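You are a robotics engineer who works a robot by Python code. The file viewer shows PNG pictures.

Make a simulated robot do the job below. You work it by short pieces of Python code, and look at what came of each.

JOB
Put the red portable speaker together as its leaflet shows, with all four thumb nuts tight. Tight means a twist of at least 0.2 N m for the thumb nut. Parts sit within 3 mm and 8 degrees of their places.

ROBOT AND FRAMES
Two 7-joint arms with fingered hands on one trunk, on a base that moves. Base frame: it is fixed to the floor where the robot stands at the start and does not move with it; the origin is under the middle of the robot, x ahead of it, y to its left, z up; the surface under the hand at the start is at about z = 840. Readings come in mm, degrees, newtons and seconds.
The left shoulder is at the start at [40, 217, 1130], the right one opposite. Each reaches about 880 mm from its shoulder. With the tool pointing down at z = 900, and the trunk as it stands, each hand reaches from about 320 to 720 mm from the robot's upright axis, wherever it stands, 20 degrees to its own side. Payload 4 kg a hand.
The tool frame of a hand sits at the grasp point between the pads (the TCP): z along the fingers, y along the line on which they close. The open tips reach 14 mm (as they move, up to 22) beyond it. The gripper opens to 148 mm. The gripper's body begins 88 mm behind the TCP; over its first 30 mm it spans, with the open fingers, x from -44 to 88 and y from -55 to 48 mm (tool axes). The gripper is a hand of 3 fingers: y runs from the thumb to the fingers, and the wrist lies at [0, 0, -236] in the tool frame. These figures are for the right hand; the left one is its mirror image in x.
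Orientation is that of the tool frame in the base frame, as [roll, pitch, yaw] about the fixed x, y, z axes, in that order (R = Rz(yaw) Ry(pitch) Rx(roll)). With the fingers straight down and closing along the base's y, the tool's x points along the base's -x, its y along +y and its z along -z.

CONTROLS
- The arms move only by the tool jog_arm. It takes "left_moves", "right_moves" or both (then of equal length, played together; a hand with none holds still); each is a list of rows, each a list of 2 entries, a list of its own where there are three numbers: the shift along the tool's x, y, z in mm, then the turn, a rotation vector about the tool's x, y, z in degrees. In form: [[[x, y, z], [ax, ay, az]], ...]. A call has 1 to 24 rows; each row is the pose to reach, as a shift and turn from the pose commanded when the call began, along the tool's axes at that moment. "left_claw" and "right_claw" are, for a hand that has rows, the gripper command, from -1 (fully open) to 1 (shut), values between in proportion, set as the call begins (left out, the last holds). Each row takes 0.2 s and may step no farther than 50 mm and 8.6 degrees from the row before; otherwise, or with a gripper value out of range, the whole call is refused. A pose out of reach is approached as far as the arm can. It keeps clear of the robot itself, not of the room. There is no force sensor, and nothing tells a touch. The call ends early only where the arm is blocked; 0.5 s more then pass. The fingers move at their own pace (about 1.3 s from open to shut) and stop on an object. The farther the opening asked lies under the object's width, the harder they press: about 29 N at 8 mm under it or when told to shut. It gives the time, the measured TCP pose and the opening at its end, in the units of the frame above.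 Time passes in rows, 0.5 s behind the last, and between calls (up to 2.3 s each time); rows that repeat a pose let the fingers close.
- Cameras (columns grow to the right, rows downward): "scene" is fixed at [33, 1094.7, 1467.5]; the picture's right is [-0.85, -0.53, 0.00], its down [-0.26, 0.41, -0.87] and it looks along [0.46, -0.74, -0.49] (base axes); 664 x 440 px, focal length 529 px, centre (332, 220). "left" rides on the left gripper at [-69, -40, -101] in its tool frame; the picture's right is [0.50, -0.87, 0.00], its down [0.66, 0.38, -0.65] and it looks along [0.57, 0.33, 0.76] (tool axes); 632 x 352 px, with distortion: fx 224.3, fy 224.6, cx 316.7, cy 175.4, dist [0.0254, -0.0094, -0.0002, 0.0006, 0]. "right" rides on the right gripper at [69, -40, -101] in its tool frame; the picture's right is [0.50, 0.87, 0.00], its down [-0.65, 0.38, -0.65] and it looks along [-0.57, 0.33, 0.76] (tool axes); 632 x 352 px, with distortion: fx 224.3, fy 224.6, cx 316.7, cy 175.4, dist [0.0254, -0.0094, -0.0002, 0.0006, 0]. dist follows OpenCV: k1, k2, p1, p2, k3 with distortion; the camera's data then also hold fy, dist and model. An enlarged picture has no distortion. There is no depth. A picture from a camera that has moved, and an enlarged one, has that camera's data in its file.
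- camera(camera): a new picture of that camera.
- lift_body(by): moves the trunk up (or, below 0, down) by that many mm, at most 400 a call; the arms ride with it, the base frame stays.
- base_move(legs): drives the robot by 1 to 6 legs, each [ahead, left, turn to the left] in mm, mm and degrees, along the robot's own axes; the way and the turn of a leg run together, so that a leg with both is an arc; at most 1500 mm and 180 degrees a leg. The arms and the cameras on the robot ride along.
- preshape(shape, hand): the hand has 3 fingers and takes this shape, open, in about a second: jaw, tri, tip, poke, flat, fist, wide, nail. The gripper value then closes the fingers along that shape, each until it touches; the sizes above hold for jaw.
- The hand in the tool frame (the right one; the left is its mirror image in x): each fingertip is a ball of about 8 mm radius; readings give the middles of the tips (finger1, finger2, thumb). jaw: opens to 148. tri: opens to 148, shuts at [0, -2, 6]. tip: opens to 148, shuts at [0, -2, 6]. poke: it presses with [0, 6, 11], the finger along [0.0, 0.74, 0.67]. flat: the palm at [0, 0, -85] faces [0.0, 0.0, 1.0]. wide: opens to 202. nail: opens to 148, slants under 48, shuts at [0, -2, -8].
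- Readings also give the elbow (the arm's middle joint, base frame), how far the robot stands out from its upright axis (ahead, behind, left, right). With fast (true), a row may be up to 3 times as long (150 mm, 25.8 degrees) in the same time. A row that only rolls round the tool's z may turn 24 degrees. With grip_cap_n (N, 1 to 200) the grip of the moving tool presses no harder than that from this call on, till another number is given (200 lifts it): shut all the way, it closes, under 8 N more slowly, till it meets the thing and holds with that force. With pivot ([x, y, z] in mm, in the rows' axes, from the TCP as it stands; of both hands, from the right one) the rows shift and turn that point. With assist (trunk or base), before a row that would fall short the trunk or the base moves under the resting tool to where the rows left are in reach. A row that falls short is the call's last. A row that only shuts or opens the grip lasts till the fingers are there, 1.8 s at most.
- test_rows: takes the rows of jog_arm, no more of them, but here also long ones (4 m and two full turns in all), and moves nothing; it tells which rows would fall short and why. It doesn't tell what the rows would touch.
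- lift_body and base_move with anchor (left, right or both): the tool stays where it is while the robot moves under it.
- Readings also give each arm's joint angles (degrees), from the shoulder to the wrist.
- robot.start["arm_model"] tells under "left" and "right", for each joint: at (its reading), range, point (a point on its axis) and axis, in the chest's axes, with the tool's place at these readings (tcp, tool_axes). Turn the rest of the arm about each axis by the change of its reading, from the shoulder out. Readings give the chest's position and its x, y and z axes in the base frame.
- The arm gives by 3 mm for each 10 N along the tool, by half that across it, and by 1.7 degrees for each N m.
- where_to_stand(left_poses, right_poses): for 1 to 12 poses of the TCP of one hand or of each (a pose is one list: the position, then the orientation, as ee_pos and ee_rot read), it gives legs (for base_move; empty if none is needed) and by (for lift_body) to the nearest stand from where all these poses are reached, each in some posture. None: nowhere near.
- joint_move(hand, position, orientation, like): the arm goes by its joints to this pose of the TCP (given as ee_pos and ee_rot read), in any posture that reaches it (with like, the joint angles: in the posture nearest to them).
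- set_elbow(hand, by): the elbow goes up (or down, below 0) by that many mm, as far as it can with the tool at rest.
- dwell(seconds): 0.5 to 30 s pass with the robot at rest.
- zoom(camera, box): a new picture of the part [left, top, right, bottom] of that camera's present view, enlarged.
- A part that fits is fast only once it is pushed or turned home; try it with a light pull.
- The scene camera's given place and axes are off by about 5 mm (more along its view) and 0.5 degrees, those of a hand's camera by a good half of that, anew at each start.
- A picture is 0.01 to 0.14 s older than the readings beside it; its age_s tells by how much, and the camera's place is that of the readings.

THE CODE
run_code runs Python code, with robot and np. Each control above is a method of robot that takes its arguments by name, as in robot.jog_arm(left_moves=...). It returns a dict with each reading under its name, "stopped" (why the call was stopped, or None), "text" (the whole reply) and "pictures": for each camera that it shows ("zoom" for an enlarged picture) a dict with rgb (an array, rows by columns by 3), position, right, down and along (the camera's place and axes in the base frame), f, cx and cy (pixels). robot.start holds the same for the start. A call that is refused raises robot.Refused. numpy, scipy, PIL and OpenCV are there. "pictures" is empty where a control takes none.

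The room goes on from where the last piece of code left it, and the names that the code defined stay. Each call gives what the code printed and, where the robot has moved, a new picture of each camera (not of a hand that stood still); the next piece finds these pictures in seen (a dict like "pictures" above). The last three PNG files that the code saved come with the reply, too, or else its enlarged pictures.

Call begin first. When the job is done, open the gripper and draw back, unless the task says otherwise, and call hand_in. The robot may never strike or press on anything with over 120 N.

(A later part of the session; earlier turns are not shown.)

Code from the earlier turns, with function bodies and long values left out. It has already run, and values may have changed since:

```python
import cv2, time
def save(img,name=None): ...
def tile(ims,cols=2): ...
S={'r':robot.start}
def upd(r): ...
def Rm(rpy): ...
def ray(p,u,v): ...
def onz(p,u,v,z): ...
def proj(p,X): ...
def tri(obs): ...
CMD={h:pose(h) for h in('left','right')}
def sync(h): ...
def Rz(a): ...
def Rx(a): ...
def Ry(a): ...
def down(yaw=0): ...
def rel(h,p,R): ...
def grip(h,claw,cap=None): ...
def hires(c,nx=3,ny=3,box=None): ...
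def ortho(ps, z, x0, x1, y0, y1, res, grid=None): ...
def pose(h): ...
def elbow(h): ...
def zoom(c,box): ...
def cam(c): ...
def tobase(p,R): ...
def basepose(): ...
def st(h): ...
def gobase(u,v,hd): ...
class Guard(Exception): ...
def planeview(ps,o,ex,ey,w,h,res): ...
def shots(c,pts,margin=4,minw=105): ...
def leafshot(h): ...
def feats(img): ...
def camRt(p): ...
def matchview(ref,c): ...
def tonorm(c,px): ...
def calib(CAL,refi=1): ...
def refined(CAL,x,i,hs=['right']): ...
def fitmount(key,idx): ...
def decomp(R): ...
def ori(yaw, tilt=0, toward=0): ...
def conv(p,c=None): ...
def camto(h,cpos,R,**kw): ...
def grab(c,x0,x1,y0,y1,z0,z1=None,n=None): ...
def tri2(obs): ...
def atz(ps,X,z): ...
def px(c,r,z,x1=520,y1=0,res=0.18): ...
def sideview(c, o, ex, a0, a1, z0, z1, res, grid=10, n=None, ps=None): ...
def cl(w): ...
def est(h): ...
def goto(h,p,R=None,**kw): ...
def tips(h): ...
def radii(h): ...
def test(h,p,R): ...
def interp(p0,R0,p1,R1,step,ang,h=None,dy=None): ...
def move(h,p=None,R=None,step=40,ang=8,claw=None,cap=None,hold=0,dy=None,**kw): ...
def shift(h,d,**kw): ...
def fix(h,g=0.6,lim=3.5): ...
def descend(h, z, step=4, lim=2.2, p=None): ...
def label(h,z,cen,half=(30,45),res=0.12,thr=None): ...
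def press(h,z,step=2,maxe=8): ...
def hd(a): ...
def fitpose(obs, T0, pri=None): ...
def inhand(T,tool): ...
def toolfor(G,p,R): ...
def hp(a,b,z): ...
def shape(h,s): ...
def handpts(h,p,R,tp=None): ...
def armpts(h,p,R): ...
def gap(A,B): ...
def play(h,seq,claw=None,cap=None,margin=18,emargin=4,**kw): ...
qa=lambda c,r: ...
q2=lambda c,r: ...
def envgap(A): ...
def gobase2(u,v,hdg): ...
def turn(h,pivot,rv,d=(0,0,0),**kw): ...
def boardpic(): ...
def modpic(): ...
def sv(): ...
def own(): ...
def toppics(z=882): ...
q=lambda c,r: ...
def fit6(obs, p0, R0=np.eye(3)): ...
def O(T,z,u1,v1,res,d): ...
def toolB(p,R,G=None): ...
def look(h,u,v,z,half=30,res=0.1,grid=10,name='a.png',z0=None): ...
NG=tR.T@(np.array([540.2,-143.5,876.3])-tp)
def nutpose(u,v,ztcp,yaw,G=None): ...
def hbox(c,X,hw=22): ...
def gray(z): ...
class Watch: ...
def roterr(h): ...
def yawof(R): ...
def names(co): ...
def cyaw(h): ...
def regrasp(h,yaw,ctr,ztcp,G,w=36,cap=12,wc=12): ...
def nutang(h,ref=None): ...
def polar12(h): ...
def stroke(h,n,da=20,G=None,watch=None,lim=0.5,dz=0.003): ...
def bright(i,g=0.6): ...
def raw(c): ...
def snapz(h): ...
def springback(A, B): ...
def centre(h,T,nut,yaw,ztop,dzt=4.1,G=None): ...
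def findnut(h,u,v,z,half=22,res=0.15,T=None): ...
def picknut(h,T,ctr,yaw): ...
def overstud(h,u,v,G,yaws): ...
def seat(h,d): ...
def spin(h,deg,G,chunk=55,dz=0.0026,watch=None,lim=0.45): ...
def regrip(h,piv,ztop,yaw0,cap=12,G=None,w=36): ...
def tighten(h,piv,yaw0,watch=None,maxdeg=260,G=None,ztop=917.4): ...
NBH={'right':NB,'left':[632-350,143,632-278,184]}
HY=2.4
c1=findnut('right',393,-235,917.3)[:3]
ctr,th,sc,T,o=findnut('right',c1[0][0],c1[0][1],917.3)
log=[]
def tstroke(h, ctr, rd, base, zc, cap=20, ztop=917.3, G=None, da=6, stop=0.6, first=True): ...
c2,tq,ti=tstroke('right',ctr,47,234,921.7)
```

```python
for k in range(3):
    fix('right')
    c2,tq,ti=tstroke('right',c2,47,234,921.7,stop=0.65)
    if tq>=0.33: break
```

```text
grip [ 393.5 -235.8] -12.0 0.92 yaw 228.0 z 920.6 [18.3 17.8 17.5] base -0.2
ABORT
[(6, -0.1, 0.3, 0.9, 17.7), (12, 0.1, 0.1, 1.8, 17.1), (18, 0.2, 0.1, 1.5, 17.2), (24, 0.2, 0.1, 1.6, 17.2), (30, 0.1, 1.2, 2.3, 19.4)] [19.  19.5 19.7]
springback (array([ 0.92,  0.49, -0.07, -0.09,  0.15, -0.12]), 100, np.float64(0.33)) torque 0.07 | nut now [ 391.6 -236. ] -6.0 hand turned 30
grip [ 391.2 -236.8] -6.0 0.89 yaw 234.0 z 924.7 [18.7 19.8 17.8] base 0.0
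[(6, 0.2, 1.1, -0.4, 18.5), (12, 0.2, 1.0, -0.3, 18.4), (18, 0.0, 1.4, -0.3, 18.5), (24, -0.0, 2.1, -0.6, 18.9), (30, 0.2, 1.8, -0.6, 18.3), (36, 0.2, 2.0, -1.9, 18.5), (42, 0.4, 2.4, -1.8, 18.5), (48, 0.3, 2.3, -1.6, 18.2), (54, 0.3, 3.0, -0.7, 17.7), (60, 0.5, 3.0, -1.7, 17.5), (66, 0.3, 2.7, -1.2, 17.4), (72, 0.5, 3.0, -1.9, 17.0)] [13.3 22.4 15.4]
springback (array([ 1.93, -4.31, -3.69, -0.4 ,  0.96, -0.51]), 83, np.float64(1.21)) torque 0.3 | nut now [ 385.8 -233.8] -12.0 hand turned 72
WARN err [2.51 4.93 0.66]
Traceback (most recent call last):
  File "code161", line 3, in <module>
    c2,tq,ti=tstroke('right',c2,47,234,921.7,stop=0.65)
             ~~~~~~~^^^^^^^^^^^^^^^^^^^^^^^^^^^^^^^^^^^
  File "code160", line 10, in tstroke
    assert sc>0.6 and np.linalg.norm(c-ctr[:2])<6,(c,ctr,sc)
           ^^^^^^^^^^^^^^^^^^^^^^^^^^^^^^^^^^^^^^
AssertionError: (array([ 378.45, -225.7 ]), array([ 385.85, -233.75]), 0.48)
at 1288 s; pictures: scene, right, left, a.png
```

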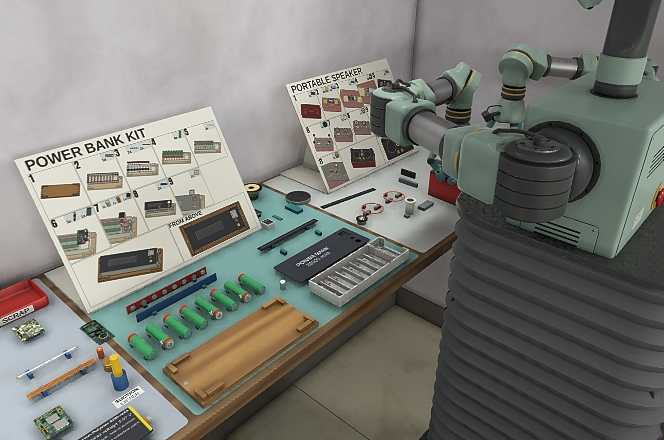

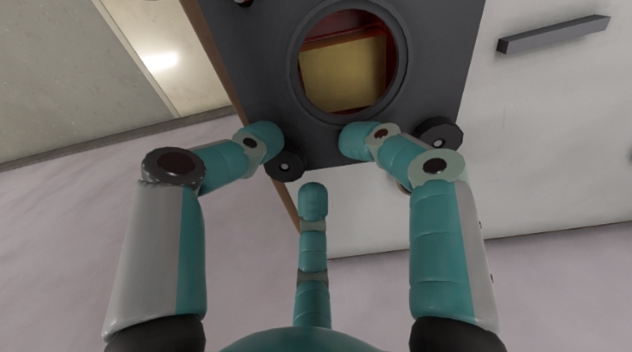

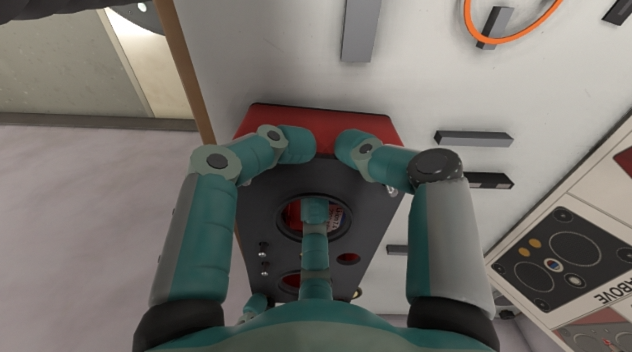

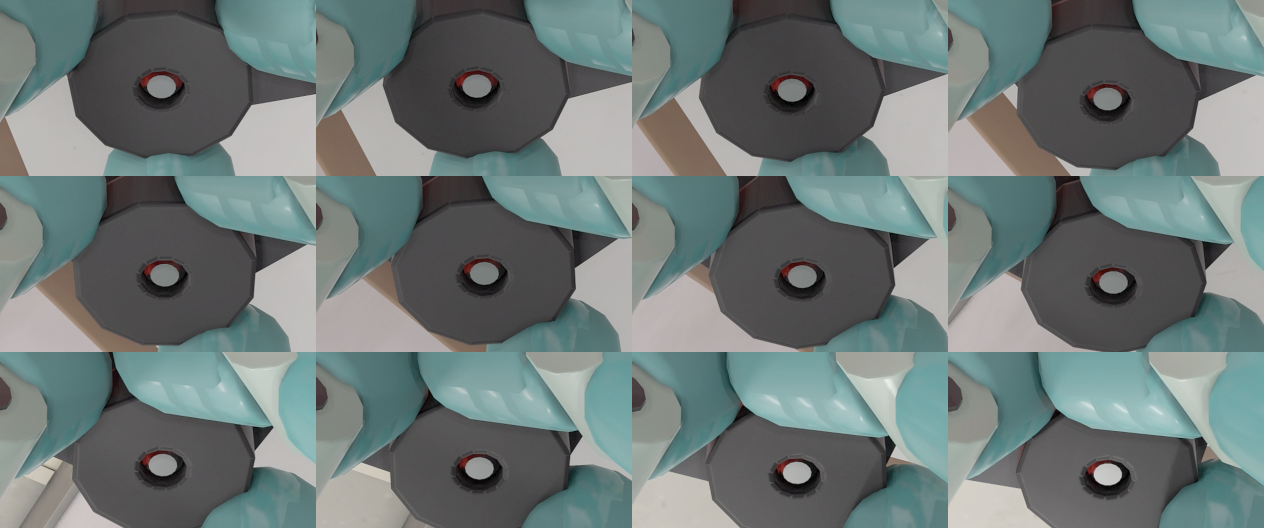

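```python
st('right'); print(tips('right'),radii('right')); st('left'); print(radii('left'))
shift('right',[0,0,25],step=8)
move('right',[415,-210,975],down(90),claw=-1,hold=1,dy=90-226); fix('right')
T5=grab('right',345,520,-270,-60,895,920)
im=ortho(T5,904.4,325,515,-290,0,0.3,grid=20)
save(bright(im),'a.png'); print(T5[0]['position'])
print(findnut('right',374,-226,917.3,half=28)[:3],findnut('right',465,-236,917.2,half=28)[:3])
```

```text
right pos [ 394.23 -232.88  927.3 ] yaw -134.2 err [2.51 4.93 0.66] [ 0.22 -0.21 -0.2 ] open 36.6 j [71.5, 80.0, -67.3, 122.3, -129.7, 116.9, -133.5] elb [ 162. -390. 1140.]
[[ 418.57 -227.07  921.51]
 [ 387.11 -258.27  921.08]
 [ 373.97 -213.84  921.9 ]] [25.  26.4 27.8]
left pos [431.12 -27.45 909.6 ] yaw 122.2 err [ 0.26 -1.2   1.6 ] [-0.14  0.03 -0.2 ] open 35.4 j [88.6, -17.6, -90.0, 75.6, -126.7, 109.1, 90.6] elb [ 412.  253. 1150.]
[15.1 36.5 21. ]
[ 453.21 -281.45 1075.32]
(array([ 374.4, -234.3]), np.float64(-10.5), 0.91) (array([ 465.7, -239.8]), np.float64(4.5), 0.96)
at 1294 s; pictures: scene, right, a.png
```

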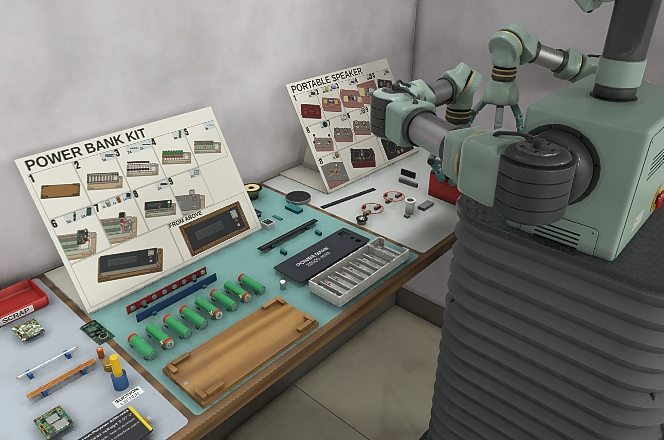

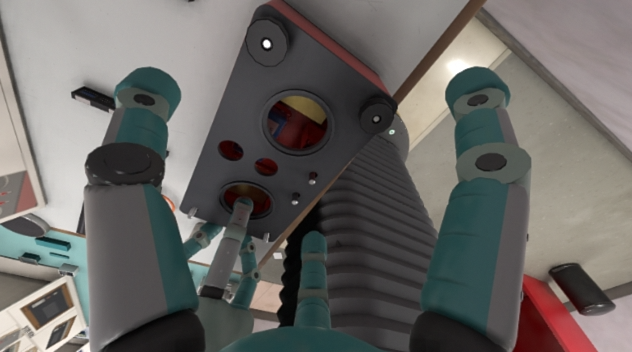

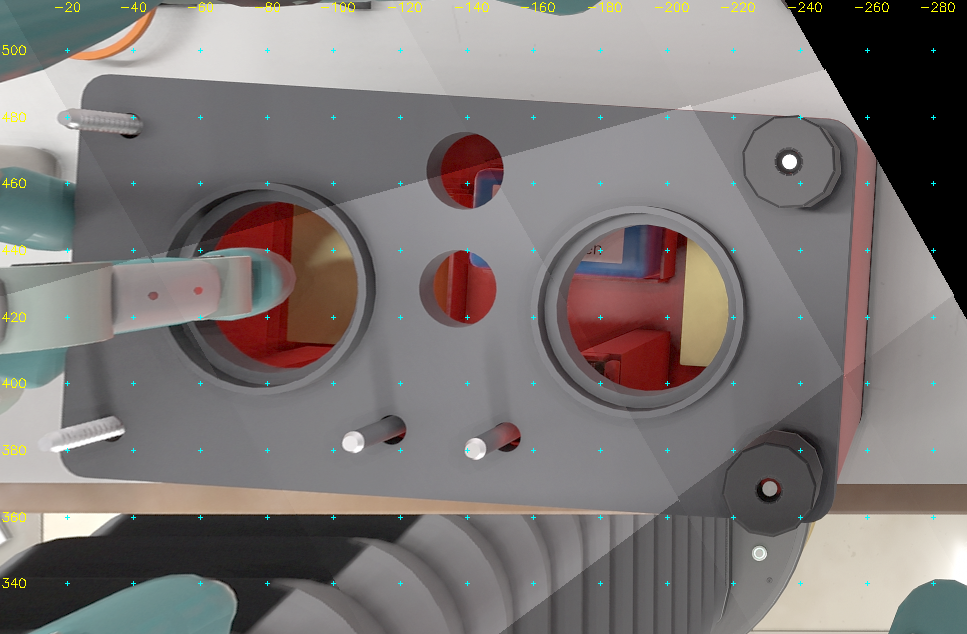

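```python
HC=np.array([426.1,-136.1,0]); HY=-3.45
def clamp(h):
    s=1 if h=='left' else -1
    grip(h,cl(70),cap=12)
    if h=='left': move(h,hp(1,106,908),down(120+HY),hold=1)
    else: move(h,hp(0,-108.5,906.5),down(60+HY),hold=1)
    grip(h,cl(30),cap=7); grip(h,cl(28),cap=16); move(h,hold=1); st(h); print(radii(h))
clamp('left')
def fang(h):
    p,R=pose(h); t=(tips(h)-p)@R
    a=np.degrees(np.arctan2(t[:,1],t[:,0]*(1 if h=='right' else -1)))
    return ((a-np.array([30,150,-90])+180)%360-180)
def setz(h,z,tol=0.35):
    for i in range(6):
        e=z-est(h)[0][2]
        if abs(e)<tol: break
        shift(h,[0,0,e*(1 if abs(e)>1.5 else 0.8)])
    return est(h)[0][2]
def tstroke(h,ctr,base,zc,cap=25,ztop=917.3,G=None,da=5,stop=0.6,fmax=20):
    G=NG if G is None else G
    assert est(h)[0][2]>933
    dy=(base-8-cyaw(h)+180)%360-180
    move(h,[ctr[0],ctr[1],938],down(base-8),claw=cl(40),cap=12,dy=dy,hold=1); fix(h)
    c,th,sc,T,o=findnut(h,ctr[0],ctr[1],ztop,half=25)
    assert sc>0.6,(c,ctr,sc)
    yaw=base-((base-th)%30)
    centre(h,T,c,yaw,ztop,dzt=zc+4-ztop,G=G)
    c,th,sc,T,o=findnut(h,c[0],c[1],ztop)
    assert sc>0.6,(c,ctr,sc)
    d=c-(T[0]['tool'][0]+T[0]['tool'][1]@G)[:2]
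    shift(h,[d[0],d[1],0],claw=cl(34))
    setz(h,zc+0.7); b=roterr(h)[2]
    grip(h,cl(14),cap=7); grip(h,cl(6),cap=cap); move(h,hold=1)
    z0=est(h)[0][2]; r0=radii(h); f0=fang(h); e0=pose(h)[0]-CMD[h][0]
    print('grip',c.round(1),th,sc,'yaw',yaw,'z',round(z0,1),r0,f0.round(),'base',round(b,1),d.round(1))
    piv=CMD[h][0]+CMD[h][1]@G; pics=[zoom(h,NBH[h])['rgb']]; prev=0; y=yaw; b=0.5*b-0.03
    while y-da>=base-74:
        turn(h,piv,np.array([0,0,-float(da)])); y-=da
        re=roterr(h)[2]-b; e=pose(h)[0]-CMD[h][0]-e0; r=radii(h); dz=est(h)[0][2]-z0; f=fang(h)-f0
        print('  ',round(yaw-y),'twist',round(re,1),'side',round(np.linalg.norm(e[:2]),1),'dz',round(dz,1),r,f.round())
        pics.append(zoom(h,NBH[h])['rgb'])
        if re>=stop+0.2 or (re>stop-0.05 and prev>stop-0.05): break
        if np.linalg.norm(e[:2])>3.5 or dz>2.0 or r.mean()<r0.mean()-2 or np.abs(f[:2]).mean()>fmax: print('ABORT'); break
        prev=re
    A=snapz(h); grip(h,cl(40),cap=12); move(h,hold=2); B=snapz(h)
    sb=springback(A,B); tq=round(-sb[0][5]/1.7,2)
    shift(h,[0,0,16],step=6,hold=1)
    c2,th2,sc,T,o2=findnut(h,c[0],c[1],ztop,half=25)
    print('springback',sb,'torque',tq,'| nut now',c2.round(1),th2,'was',th,'hand turned',round(yaw-y))
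    save(tile([bright(cv2.resize(p_,(316,176))) for p_ in pics[-12:]],4),'a.png')
    return c2,tq
move('right',[374.4,-234.3,945],down(200),claw=cl(40),dy=110,cap=12)
c2,tq=tstroke('right',np.array([374.4,-234.3]),227,921.7)
```

```text
left pos [435.17 -30.29 908.7 ] yaw 117.0 err [1.69 0.06 0.7 ] [-0.36  0.04  0.45] open 42.6 j [89.6, -18.0, -90.4, 74.2, -125.2, 108.5, 84.7] elb [ 413.  252. 1147.]
[17.  35.8 25.4]
grip [ 373.8 -237.1] -10.5 0.87 yaw 199.5 z 923.8 [19.  20.  18.5] [ 6. -2. -1.] base 0.2 [ 0.3 -0.5]
   5 twist 0.3 side 1.1 dz -0.7 [17.8 20.1 18.5] [-7. -2.  0.]
   10 twist 0.2 side 1.2 dz -0.9 [19.6 18.4 16.7] [-14.  -9.  -2.]
   15 twist 0.1 side 1.1 dz -0.8 [19.4 18.3 16.7] [-21. -14.  -2.]
   20 twist -0.3 side 2.0 dz -0.8 [16.3 20.9 16.7] [-27. -17.  -2.]
ABORT
springback (array([-1.11, -0.35, -2.11, -0.1 ,  0.19,  0.05]), 133, np.float64(0.55)) torque -0.03 | nut now [ 372.3 -236.2] -10.5 was -10.5 hand turned 20
at 1318 s; pictures: scene, right, left, a.png
```

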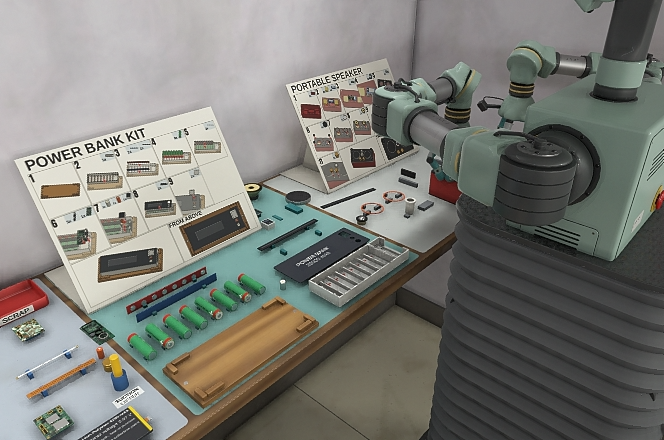

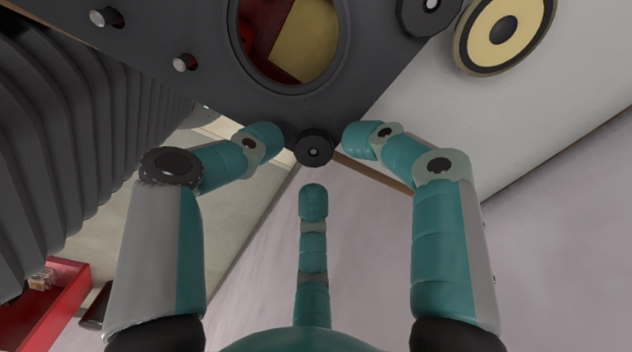

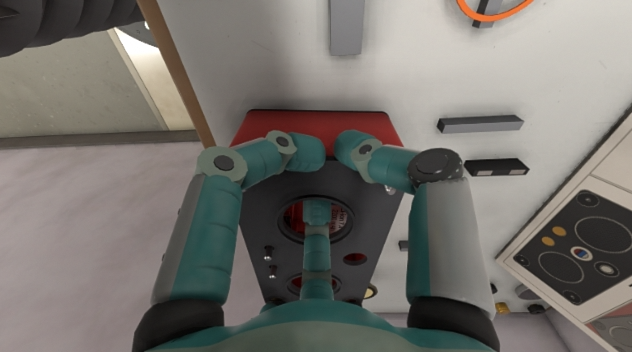

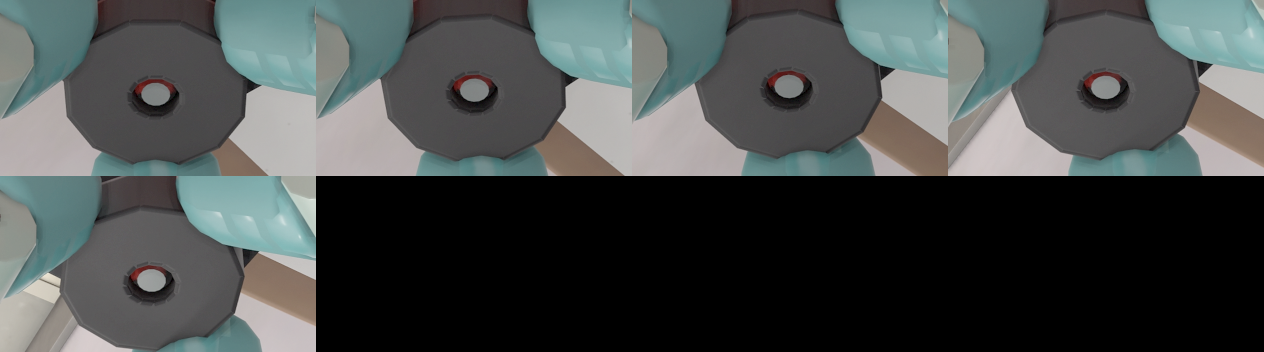

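```python
c2,tq=tstroke('right',c2,232,921.4,cap=12,fmax=22)
```

```text
grip [ 373.8 -237. ] -10.5 0.88 yaw 229.5 z 922.9 [18.6 19.  17.9] [3. 1. 4.] base -0.1 [ 0.1 -0.5]
   5 twist 0.3 side 0.5 dz 0.2 [19.8 19.6 17.9] [-4. -6.  0.]
   10 twist 0.3 side 2.1 dz 1.4 [20.8 19.5 17.9] [ -5. -11.   0.]
   15 twist 0.4 side 2.4 dz 0.5 [18.8 18.8 17.9] [-10. -16.   0.]
   20 twist 0.2 side 0.9 dz 1.1 [18.2 20.2 17.9] [-18. -17.   0.]
   25 twist 0.2 side 1.2 dz 0.9 [18.6 19.8 17.1] [-19. -22.  -5.]
   30 twist 0.4 side 3.3 dz 1.3 [18.1 20.5 17.1] [-30. -26.  -5.]
ABORT
springback (array([ 0.21, -0.8 , -0.32, -0.13, -0.09, -0.43]), 137, np.float64(0.29)) torque 0.25 | nut now [ 372.6 -237.6] -10.5 was -10.5 hand turned 30
at 1332 s; pictures: scene, right, a.png
```

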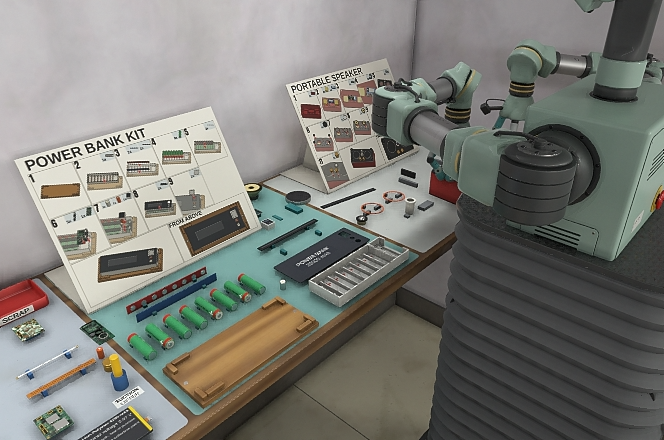

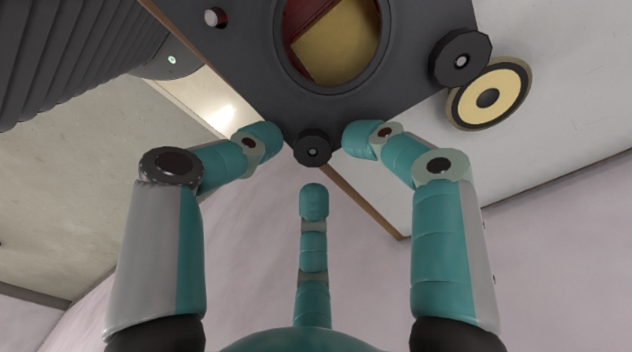

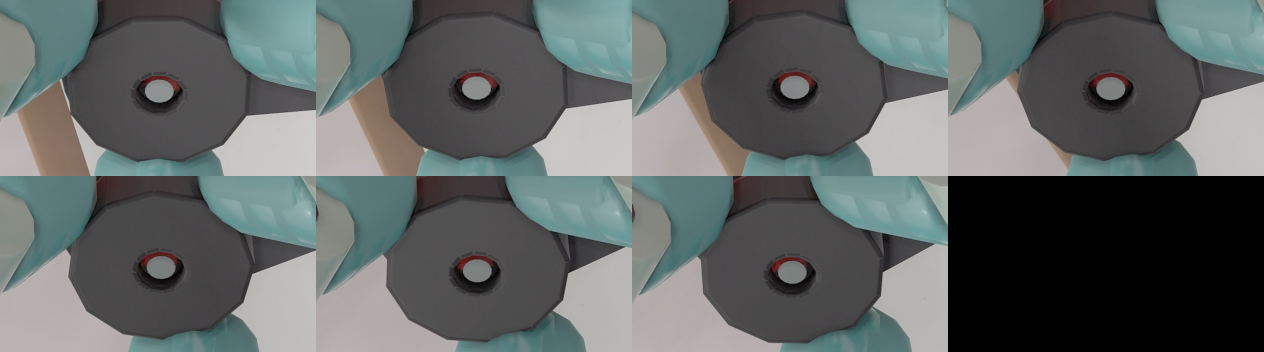

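```python
def approach(h,ctr,base,zc,ztop=917.3,G=None,back=0):
    G=NG if G is None else G
    assert est(h)[0][2]>933
    dy=(base-back-8-cyaw(h)+180)%360-180
    move(h,[ctr[0],ctr[1],938],down(base-back-8),claw=cl(40),cap=12,dy=dy,hold=1); fix(h)
    c,th,sc,T,o=findnut(h,ctr[0],ctr[1],ztop,half=25)
    assert sc>0.6,(c,ctr,sc)
    yaw=base-((base-th)%30)-back
    centre(h,T,c,yaw,ztop,dzt=zc+4-ztop,G=G)
    c,th,sc,T,o=findnut(h,c[0],c[1],ztop)
    assert sc>0.6,(c,ctr,sc)
    d=c-(T[0]['tool'][0]+T[0]['tool'][1]@G)[:2]
    shift(h,[d[0],d[1],0],claw=cl(34))
    setz(h,zc+0.5)
    return c,th,yaw
def pstroke(h,ctr,base,zc,cap=20,pre=15,ztop=917.3,G=None,da=5,stop=0.7,fmax=12):
    G=NG if G is None else G
    c,th,yaw=approach(h,ctr,base,zc,ztop,G,back=pre); b=0.5*roterr(h)[2]-0.03
    grip(h,cl(14),cap=5); move(h,hold=1)
    piv=CMD[h][0]+CMD[h][1]@G; z0=est(h)[0][2]; e0=pose(h)[0]-CMD[h][0]
    print('grip',c.round(1),th,'yaw',yaw,'z',round(z0,1),radii(h),fang(h).round())
    turn(h,piv,np.array([0,0,float(pre)]),ang=4); y=yaw+pre
    print('pre',round(roterr(h)[2]-b,1),radii(h),fang(h).round())
    grip(h,cl(6),cap=cap); move(h,hold=1); r0=radii(h)
    print('squeezed',round(roterr(h)[2]-b,1),r0,fang(h).round(),round(est(h)[0][2],1))
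    pics=[zoom(h,NBH[h])['rgb']]; prev=0; y0=y; sg=1 if h=='right' else -1
    while y-da>=base-74:
        turn(h,piv,np.array([0,0,-float(da)])); y-=da
        re=roterr(h)[2]-b; e=pose(h)[0]-CMD[h][0]-e0; r=radii(h); dz=est(h)[0][2]-z0; f=fang(h)*sg
        print('  ',round(y0-y),'twist',round(re,1),'side',round(np.linalg.norm(e[:2]),1),'dz',round(dz,1),r,f.round())
        pics.append(zoom(h,NBH[h])['rgb'])
        if re>=stop+0.2 or (re>stop-0.05 and prev>stop-0.05): break
        if np.linalg.norm(e[:2])>3.5 or dz>2.5 or r.mean()<r0.mean()-2 or -f[:2].mean()>fmax: print('END'); break
        prev=re
    A=snapz(h); grip(h,cl(40),cap=12); move(h,hold=2); B=snapz(h)
    sb=springback(A,B); tq=round(-sb[0][5]/1.7,2)
    shift(h,[0,0,16],step=6,hold=1)
    c2,th2,sc,T,o2=findnut(h,c[0],c[1],ztop,half=25)
    print('springback',sb,'torque',tq,'| nut now',c2.round(1),th2,'was',th,'hand turned',round(y0-y))
    save(tile([bright(cv2.resize(p_,(316,176))) for p_ in pics[-12:]],4),'a.png')
    return c2,tq
c2,tq=pstroke('right',c2,232,921.4,fmax=5)
```

```text
grip [ 372.8 -237.7] -10.5 yaw 214.5 z 923.0 [19.2 19.8 19.6] [-0.  0. -0.]
pre -0.1 [19.2 20.2 20.1] [4. 6. 2.]
squeezed -0.1 [17.7 19.2 17.7] [ 8. -1. -1.] 923.8
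   5 twist 0.2 side 1.0 dz 0.4 [20.1 19.2 17.7] [-2. -4. -1.]
   10 twist 0.5 side 0.4 dz 0.8 [19.2 18.6 17.7] [ -6. -13.  -1.]
END
springback (array([ 1.3 ,  0.25, -1.13,  0.09,  0.19, -0.36]), 69, np.float64(0.78)) torque 0.21 | nut now [ 372.2 -238.5] -10.5 was -10.5 hand turned 10
at 1344 s; pictures: scene, right, a.png
```

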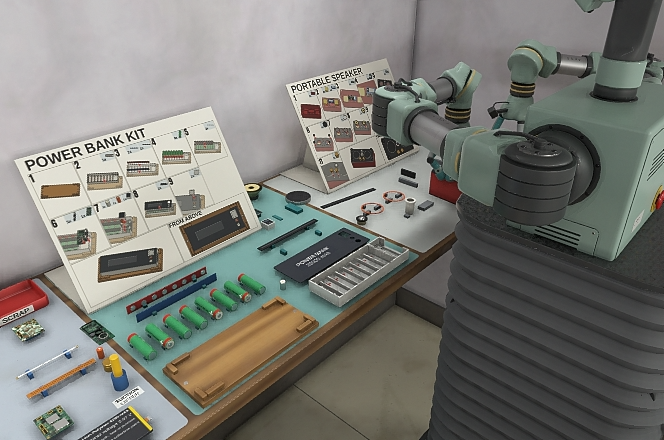

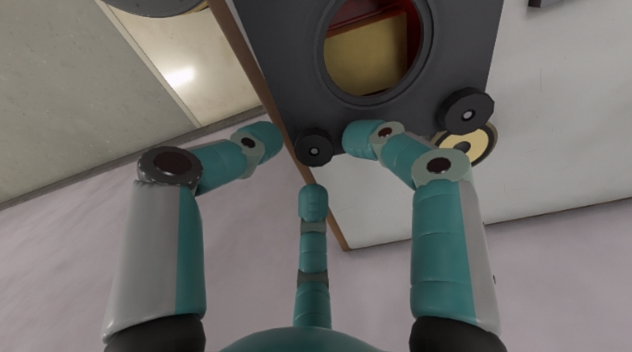

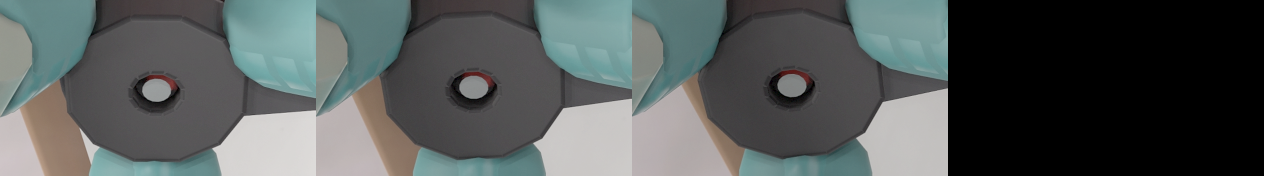

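```python
def dstroke(h,ctr,base,zc,cap=16,ztop=917.3,G=None,steps=(15,10,10,10),fmax=26,deep=0.8):
    G=NG if G is None else G
    c,th,yaw=approach(h,ctr,base,zc,ztop,G); b=0.5*roterr(h)[2]-0.03
    grip(h,cl(14),cap=6); shift(h,[0,0,-deep]); grip(h,cl(6),cap=cap)
    if est(h)[0][2]>zc+0.5: shift(h,[0,0,-min(1.5,est(h)[0][2]-zc)])
    piv=CMD[h][0]+CMD[h][1]@G; z0=est(h)[0][2]; e0=pose(h)[0]-CMD[h][0]; r0=radii(h); sg=1 if h=='right' else -1
    print('grip',c.round(1),th,'yaw',yaw,'z',round(z0,1),e0.round(1),r0,fang(h).round())
    pics=[zoom(h,NBH[h])['rgb']]; y=yaw
    for da in steps:
        if y-da<base-74: break
        turn(h,piv,np.array([0,0,-float(da)]),ang=5); y-=da
        re=roterr(h)[2]-b; e=pose(h)[0]-CMD[h][0]-e0; r=radii(h); dz=est(h)[0][2]-z0; f=fang(h)*sg
        print('  ',round(yaw-y),'twist',round(re,1),'side',round(np.linalg.norm(e[:2]),1),'dz',round(dz,1),r,f.round())
        pics.append(zoom(h,NBH[h])['rgb'])
        if re>=0.9 or np.linalg.norm(e[:2])>3.5 or dz>2.5 or r.mean()<r0.mean()-2 or -f[:2].mean()>fmax: print('END'); break
    A=snapz(h); grip(h,cl(40),cap=12); move(h,hold=2); B=snapz(h)
    sb=springback(A,B); tq=round(-sb[0][5]/1.7,2)
    shift(h,[0,0,17],step=6,hold=1)
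    c2,th2,sc,T,o2=findnut(h,c[0],c[1],ztop,half=25)
    print('springback',sb,'torque',tq,'| nut now',c2.round(1),th2,'was',th,'hand turned',round(yaw-y))
    save(tile([bright(cv2.resize(p_,(316,176))) for p_ in pics[-12:]],4),'a.png')
    return c2,tq
c2,tq=dstroke('right',c2,232,921.4)
```

```text
grip [ 372.9 -238.3] -10.5 yaw 228.0 z 922.7 [-0.1 -0.2  3.1] [18.2 18.5 17.9] [ 1. -2. -1.]
   15 twist 0.5 side 0.3 dz -0.1 [20.2 18.7 17.9] [-11. -10.  -1.]
   25 twist 0.5 side 2.1 dz 0.5 [19.8 18.5 17.9] [-15. -21.  -1.]
   35 twist 0.4 side 2.3 dz -0.4 [19.  20.5 17.7] [-28. -32.  -1.]
END
springback (array([ 0.89, -0.89, -0.66, -0.17,  0.23, -0.48]), 94, np.float64(0.5)) torque 0.28 | nut now [ 370.2 -237.9] -12.0 was -10.5 hand turned 35
at 1358 s; pictures: scene, right, left, a.png
```

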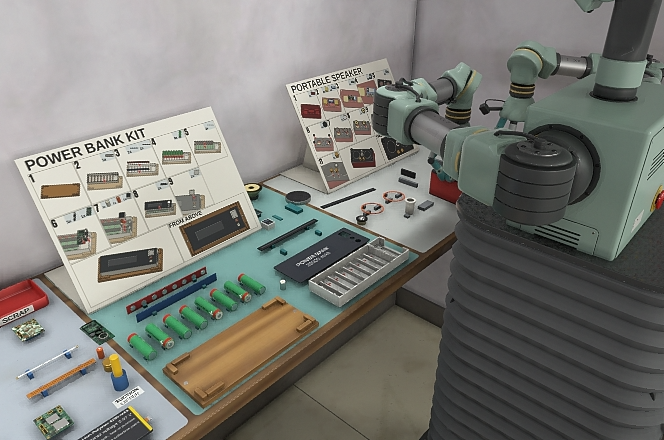

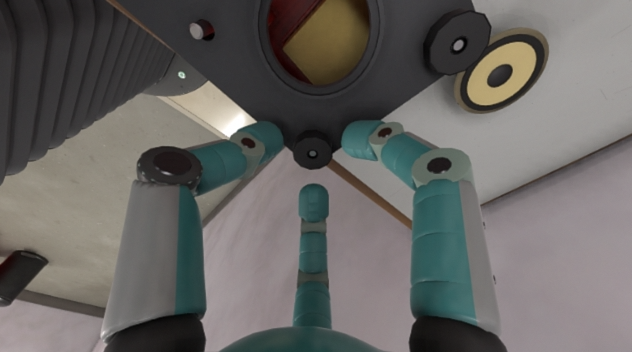

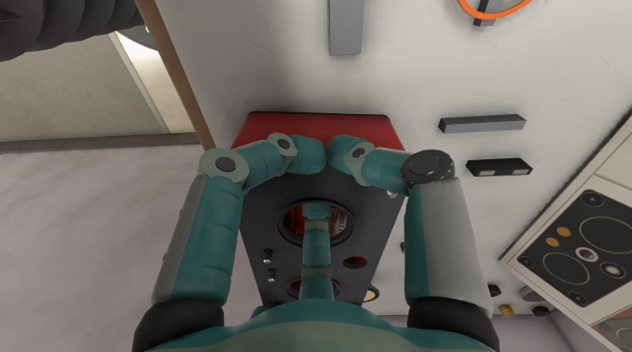

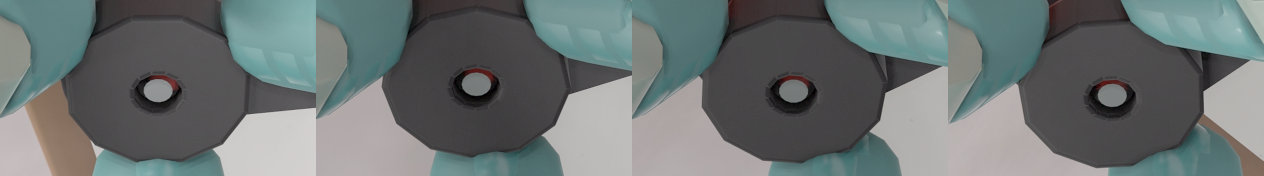

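```python
shift('right',[0,0,4])
c1=findnut('right',462,-244,917.2,half=28)[:3]; print(c1)
cR,tq=dstroke('right',c1[0],199,921.4,cap=14,deep=0.0)
```

```text
(array([ 461.95, -245.55]), np.float64(1.5), 0.97)
grip [ 459.4 -245. ] 3.0 yaw 181.5 z 921.3 [ 0.3  1.2 -0.5] [18.2 17.8 17.2] [-2. -0.  0.]
   15 twist 0.3 side 0.6 dz 0.3 [18.8 17.1 17.2] [-13. -12.   0.]
   25 twist 0.4 side 0.8 dz 0.6 [16.6 18.5 17.2] [ -8. -11.  -0.]
   35 twist 0.4 side 0.4 dz 0.8 [16.3 18.7 17.2] [1. 8. 0.]
   45 twist 0.6 side 1.1 dz 0.8 [16.7 18.1 17.2] [-1.  2.  0.]
springback (array([ 0.46, -1.17,  0.31, -0.04, -0.04, -0.46]), 104, np.float64(0.25)) torque 0.27 | nut now [ 458.4 -245.1] -1.5 was 3.0 hand turned 45
at 1377 s; pictures: scene, right, a.png
```

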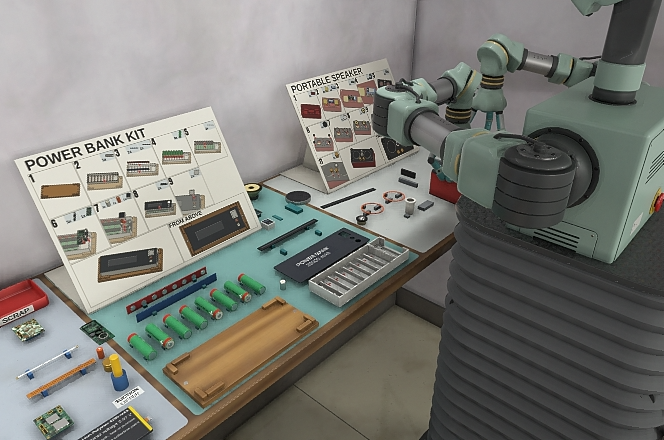

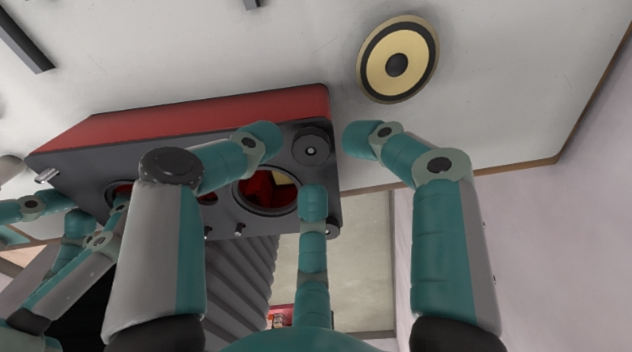

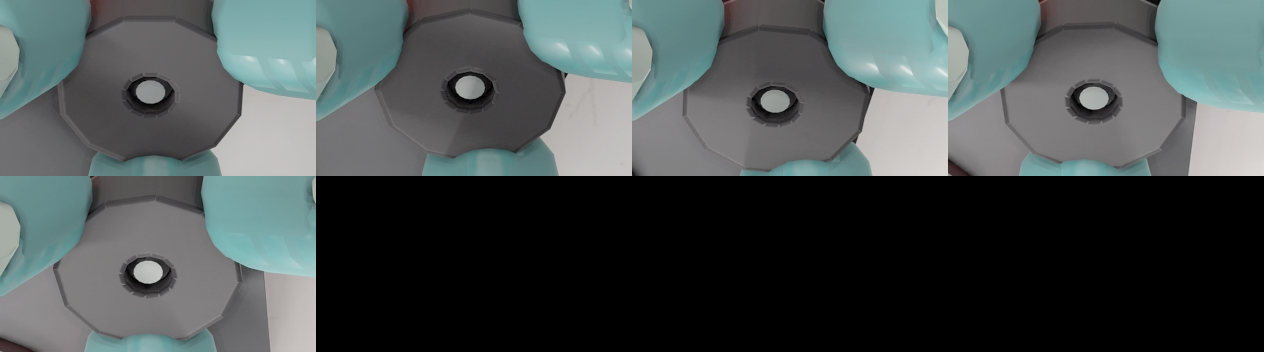

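```python
c,th,yaw=approach('right',cR,199,921.6)
grip('right',cl(14),cap=7); grip('right',cl(10),cap=14)
grip('left',cl(60),cap=12)
turn('right',hp(0,57,0)*[1,1,0]+[0,0,921],np.array([0,0,5.]),d=(2,5,0),step=3,ang=1,hold=1)
st('right'); print(radii('right'),fang('right').round())
grip('right',cl(44),cap=12); shift('right',[0,0,25],step=8)
shift('left',[0,0,40],step=10)
move('left',[440,150,1040],down(120),claw=-1)
move('right',[420,-215,975],down(90),claw=-1,hold=1); fix('right')
def hpic(name='a.png'):
    T5=grab('right',345,520,-270,-20,895,920)
    save(bright(ortho(T5,904.4,325,515,-290,0,0.3,grid=20)),name)
hpic()
a=findnut('right',384,-232,917.3,half=30)[:3]; b=findnut('right',475,-232,917.2,half=30)[:3]; print(a,b)
```

```text
WARN err [-4.53 -3.54  8.88]
right pos [ 470.66 -240.22  930.5 ] yaw -177.1 err [-4.53 -3.54  8.88] [-0.54  0.77 -0.6 ] open 16.1 j [80.5, 68.6, -73.5, 104.4, -134.2, 123.1, -100.7] elb [ 232. -368. 1128.]
[12.1 17.7  9.5] [11.  3. -3.]
(array([ 376.05, -236.5 ]), np.float64(-10.5), 0.92) (array([ 467.05, -242.35]), np.float64(4.5), 0.96)
at 1397 s; pictures: scene, right, left, a.png
```

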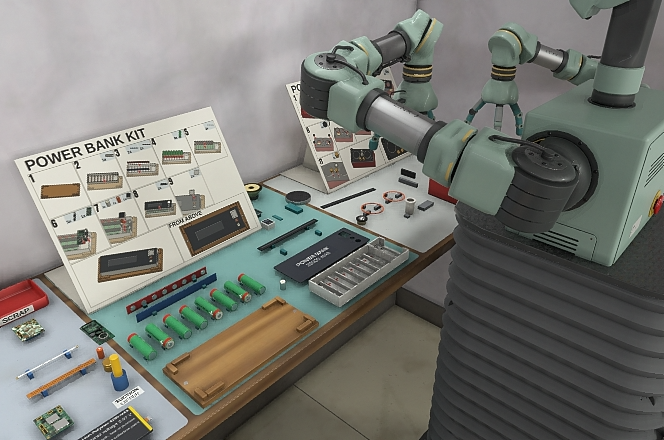

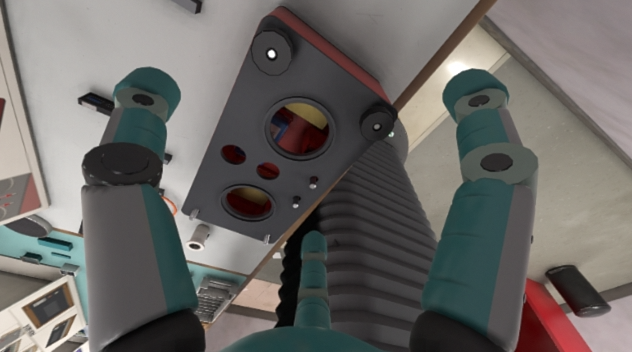

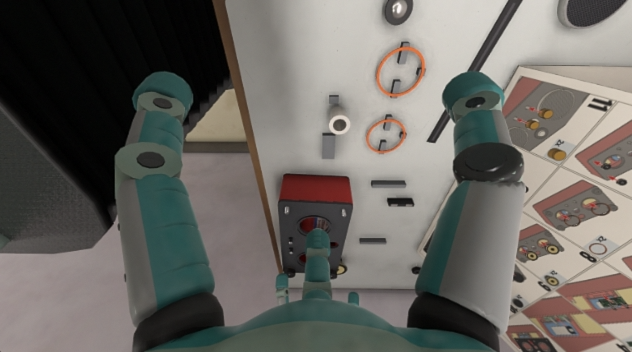

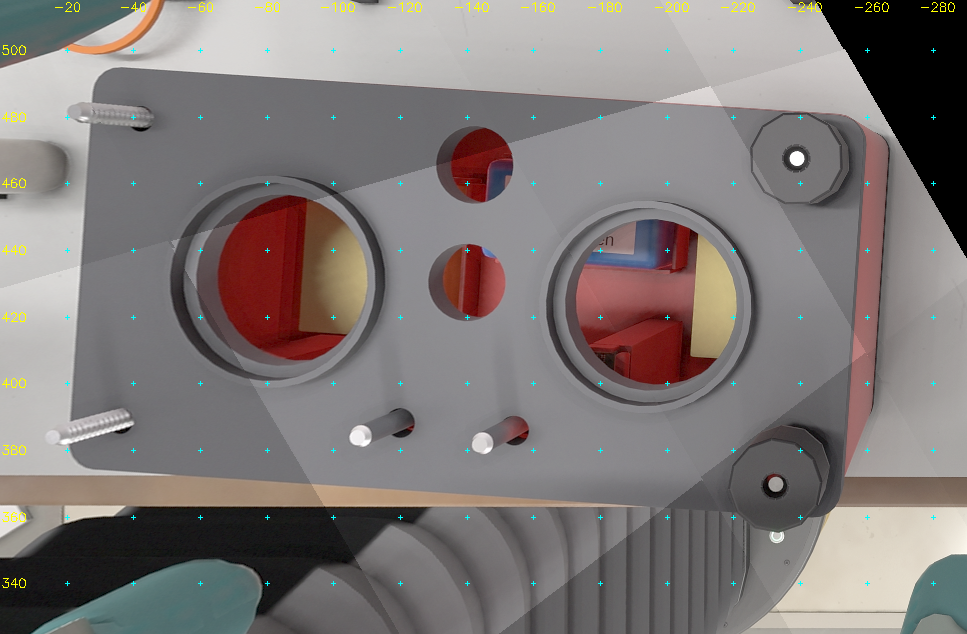

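```python
HC=np.array([428.0,-138.5,0]); HY=-3.7
print(S['r']['stands out'])
move('right',[480,-200,1000],down(20))
gobase2(55,90,25)
print(basepose()); st('right'); st('left')
```

```text
[489.0, 276.0, 305.0, 633.0]
STOPPED: stopped in leg 1: the robot was blocked (the scanner: something stands in an arm's way); the commanded pose is now the measured one
base [49.4 97.6 -0.2]
left pos [ 457.06   70.74 1038.9 ] yaw 119.9 err [0.67 0.48 0.27] [0.   0.03 0.05] open 147.2 j [102.7, 10.1, -81.7, 103.1, -116.4, 120.1, 84.0] elb [ 449.  349. 1236.]
right pos [ 496.95 -281.58 1001.  ] yaw 20.2 err [-0.44 -0.8  -0.25] [0.01 0.02 0.04] open 146.5 j [85.6, 63.2, -66.8, 105.8, -141.2, 140.3, 58.0] elb [ 279. -434. 1148.]
(np.float64(49.40917305174445), np.float64(97.56199884351884), -0.1999999999999993)
right pos [ 496.95 -281.58 1001.  ] yaw 20.2 err [-0.44 -0.8  -0.25] [0.01 0.02 0.04] open 146.5 j [85.6, 63.2, -66.8, 105.8, -141.2, 140.3, 58.0] elb [ 279. -434. 1148.]
left pos [ 457.06   70.74 1038.9 ] yaw 119.9 err [0.67 0.48 0.27] [0.   0.03 0.05] open 147.2 j [102.7, 10.1, -81.7, 103.1, -116.4, 120.1, 84.0] elb [ 449.  349. 1236.]
at 1405 s; pictures: scene, right, left
```

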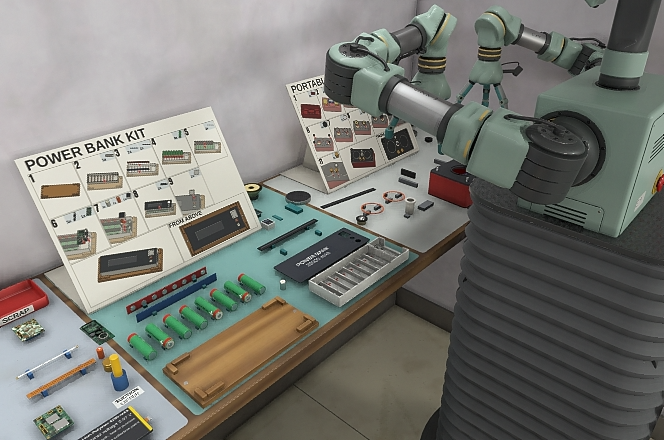

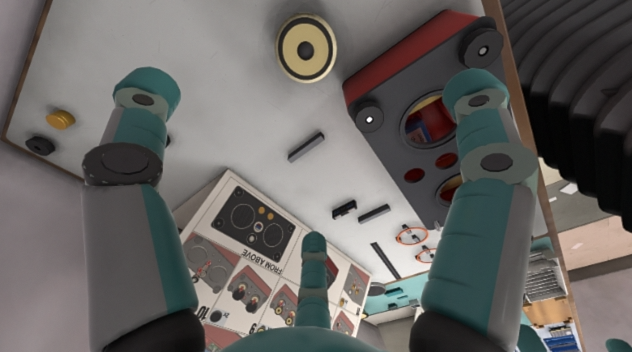

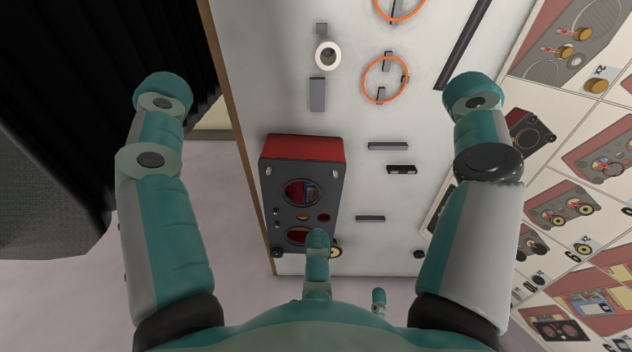

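```python
r=robot.base_move(legs=[[0,0,25]]); upd(r); print(r['stopped']); sync('right'); sync('left')
print(basepose()); st('right'); st('left'); print(S['r']['stands out'],S['r']['trunk travel left (down, up)'])
```

```text
None
(np.float64(49.84377434365154), np.float64(98.55251472782999), 24.7)
right pos [ 615.87  -58.24 1000.4 ] yaw 45.0 err [0. 0. 0.] [0. 0. 0.] open 146.5 j [85.6, 63.3, -66.8, 105.8, -141.2, 140.3, 58.0] elb [ 484. -288. 1147.]
left pos [ 429.94  241.83 1038.5 ] yaw 144.8 err [0. 0. 0.] [0. 0. 0.] open 147.2 j [102.7, 10.0, -81.7, 103.1, -116.4, 120.1, 84.0] elb [ 305.  492. 1236.]
[512.0, 276.0, 304.0, 608.0] [-320.0, 185.0]
at 1407 s; pictures: scene, right, left
```

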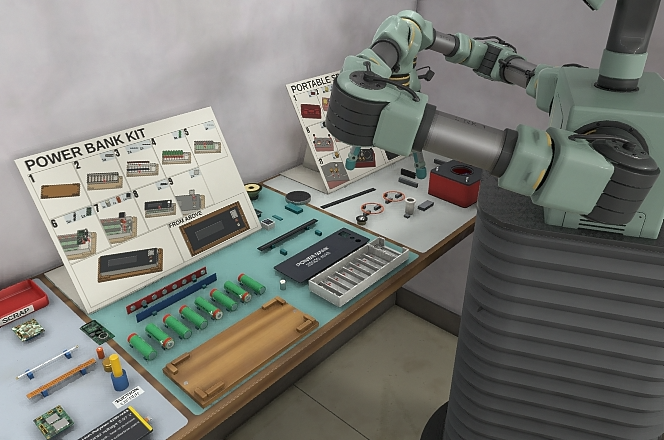

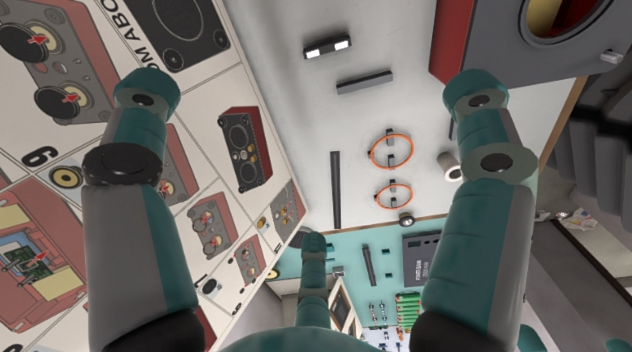

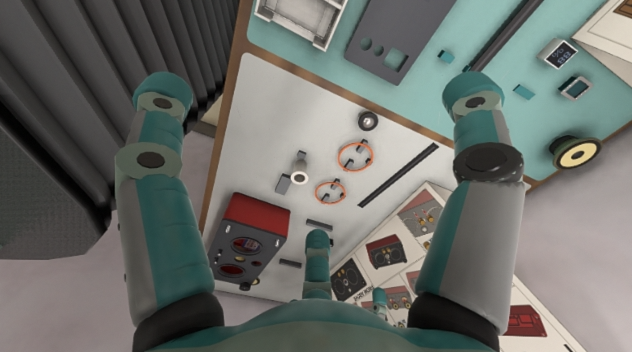

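```python
move('right',[610,-170,990],down(-10),claw=cl(42),cap=10)
move('right',[690,-350,960],down(-55),step=30,hold=1); fix('right'); st('right')
Tc=grab('right',680,875,-500,-300,839,865)
save(bright(ortho(Tc,852.7,670,890,-510,-250,0.25,grid=20)),'a.png'); print(Tc[0]['position'])
print(findnut('right',703,-355,852.7,half=28)[:3],findnut('right',835,-455,852.7,half=30)[:3])
```

```text
right pos [ 689.51 -349.78  961.5 ] yaw -54.9 err [-0.04  0.63  0.63] [-0.01  0.05 -0.  ] open 41.9 j [71.2, 78.7, -53.6, 65.7, -149.3, 131.9, 105.5] elb [ 414. -363. 1137.]
[ 615.54 -313.49 1061.96]
(array([ 702.35, -354.15]), np.float64(10.5), 0.96) (array([ 832.9 , -448.55]), np.float64(10.5), 0.76)
at 1413 s; pictures: scene, right, a.png
```

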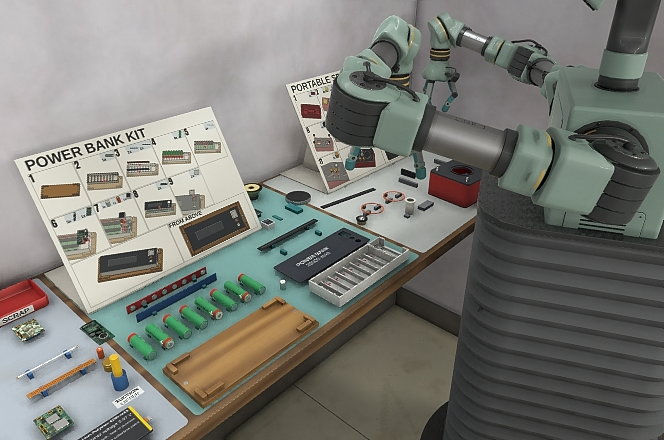

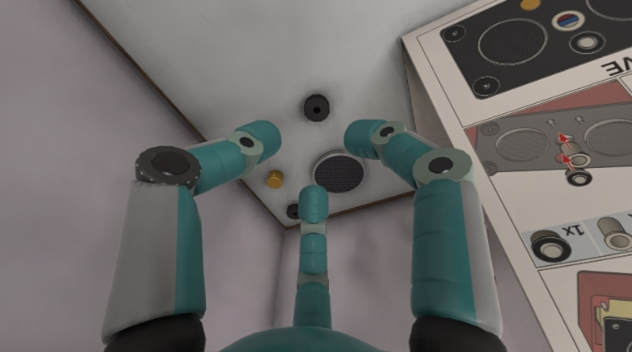

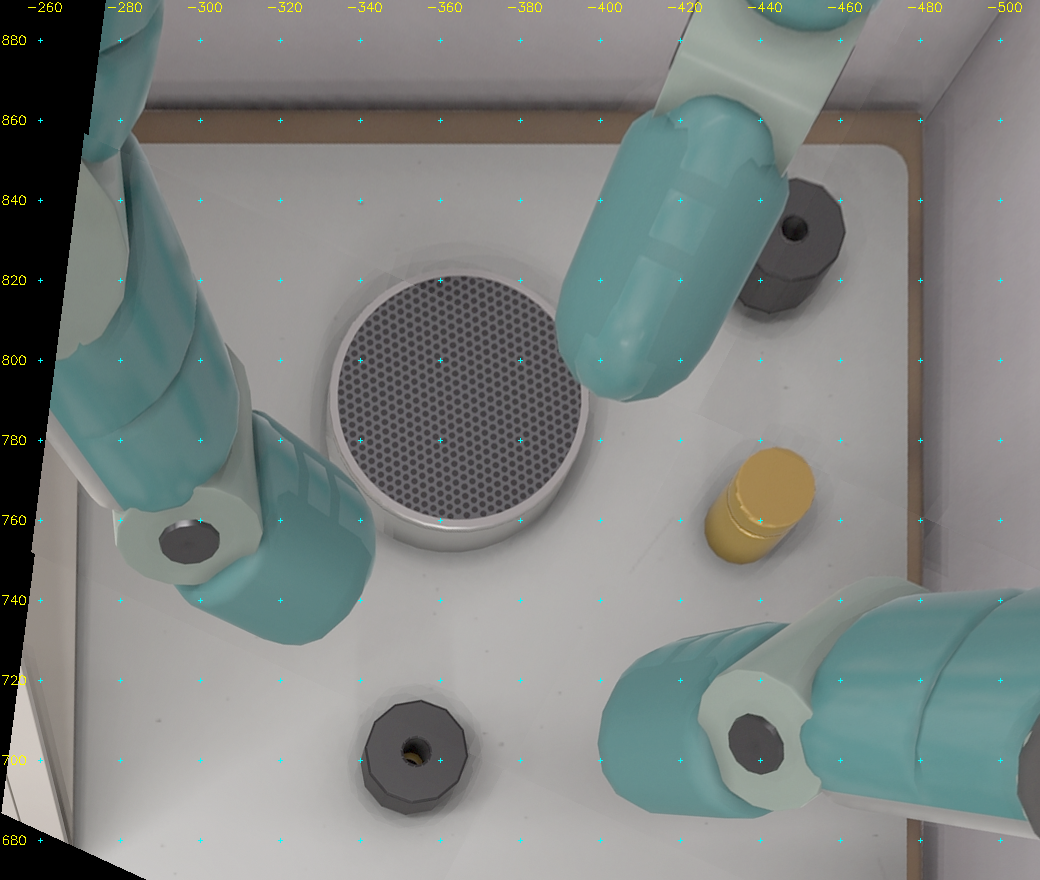

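```python
move('right',[620,-250,960],down(-5),claw=cl(40),hold=1); st('right')
p,R=est('right'); 
shift('left',[20,-20,-30]); move('left',CMD['left'][0],ori(130,20,-70),hold=1)
print(tips('right'))
a=sideview('left',(p[0],p[1]),np.array([np.cos(np.radians(25)),np.sin(np.radians(25)),0.]),-110,110,930,1130,0.25,grid=10)
save(bright(a,0.8),'a.png'); print(p, cam('left')['position'])
```

```text
right pos [ 619.05 -249.6   959.9 ] yaw -5.1 err [-0.95  0.4  -0.1 ] [-0.02 -0.2  -0.1 ] open 39.8 j [64.6, 85.6, -53.5, 98.5, -135.1, 126.2, 87.3] elb [ 378. -388. 1144.]
[[ 595.81 -233.9   954.28]
 [ 644.36 -238.92  953.57]
 [ 616.7  -278.07  953.85]]
[ 619.67 -249.58  959.41] [ 425.4   336.47 1078.03]
at 1419 s; pictures: scene, right, left, a.png
```

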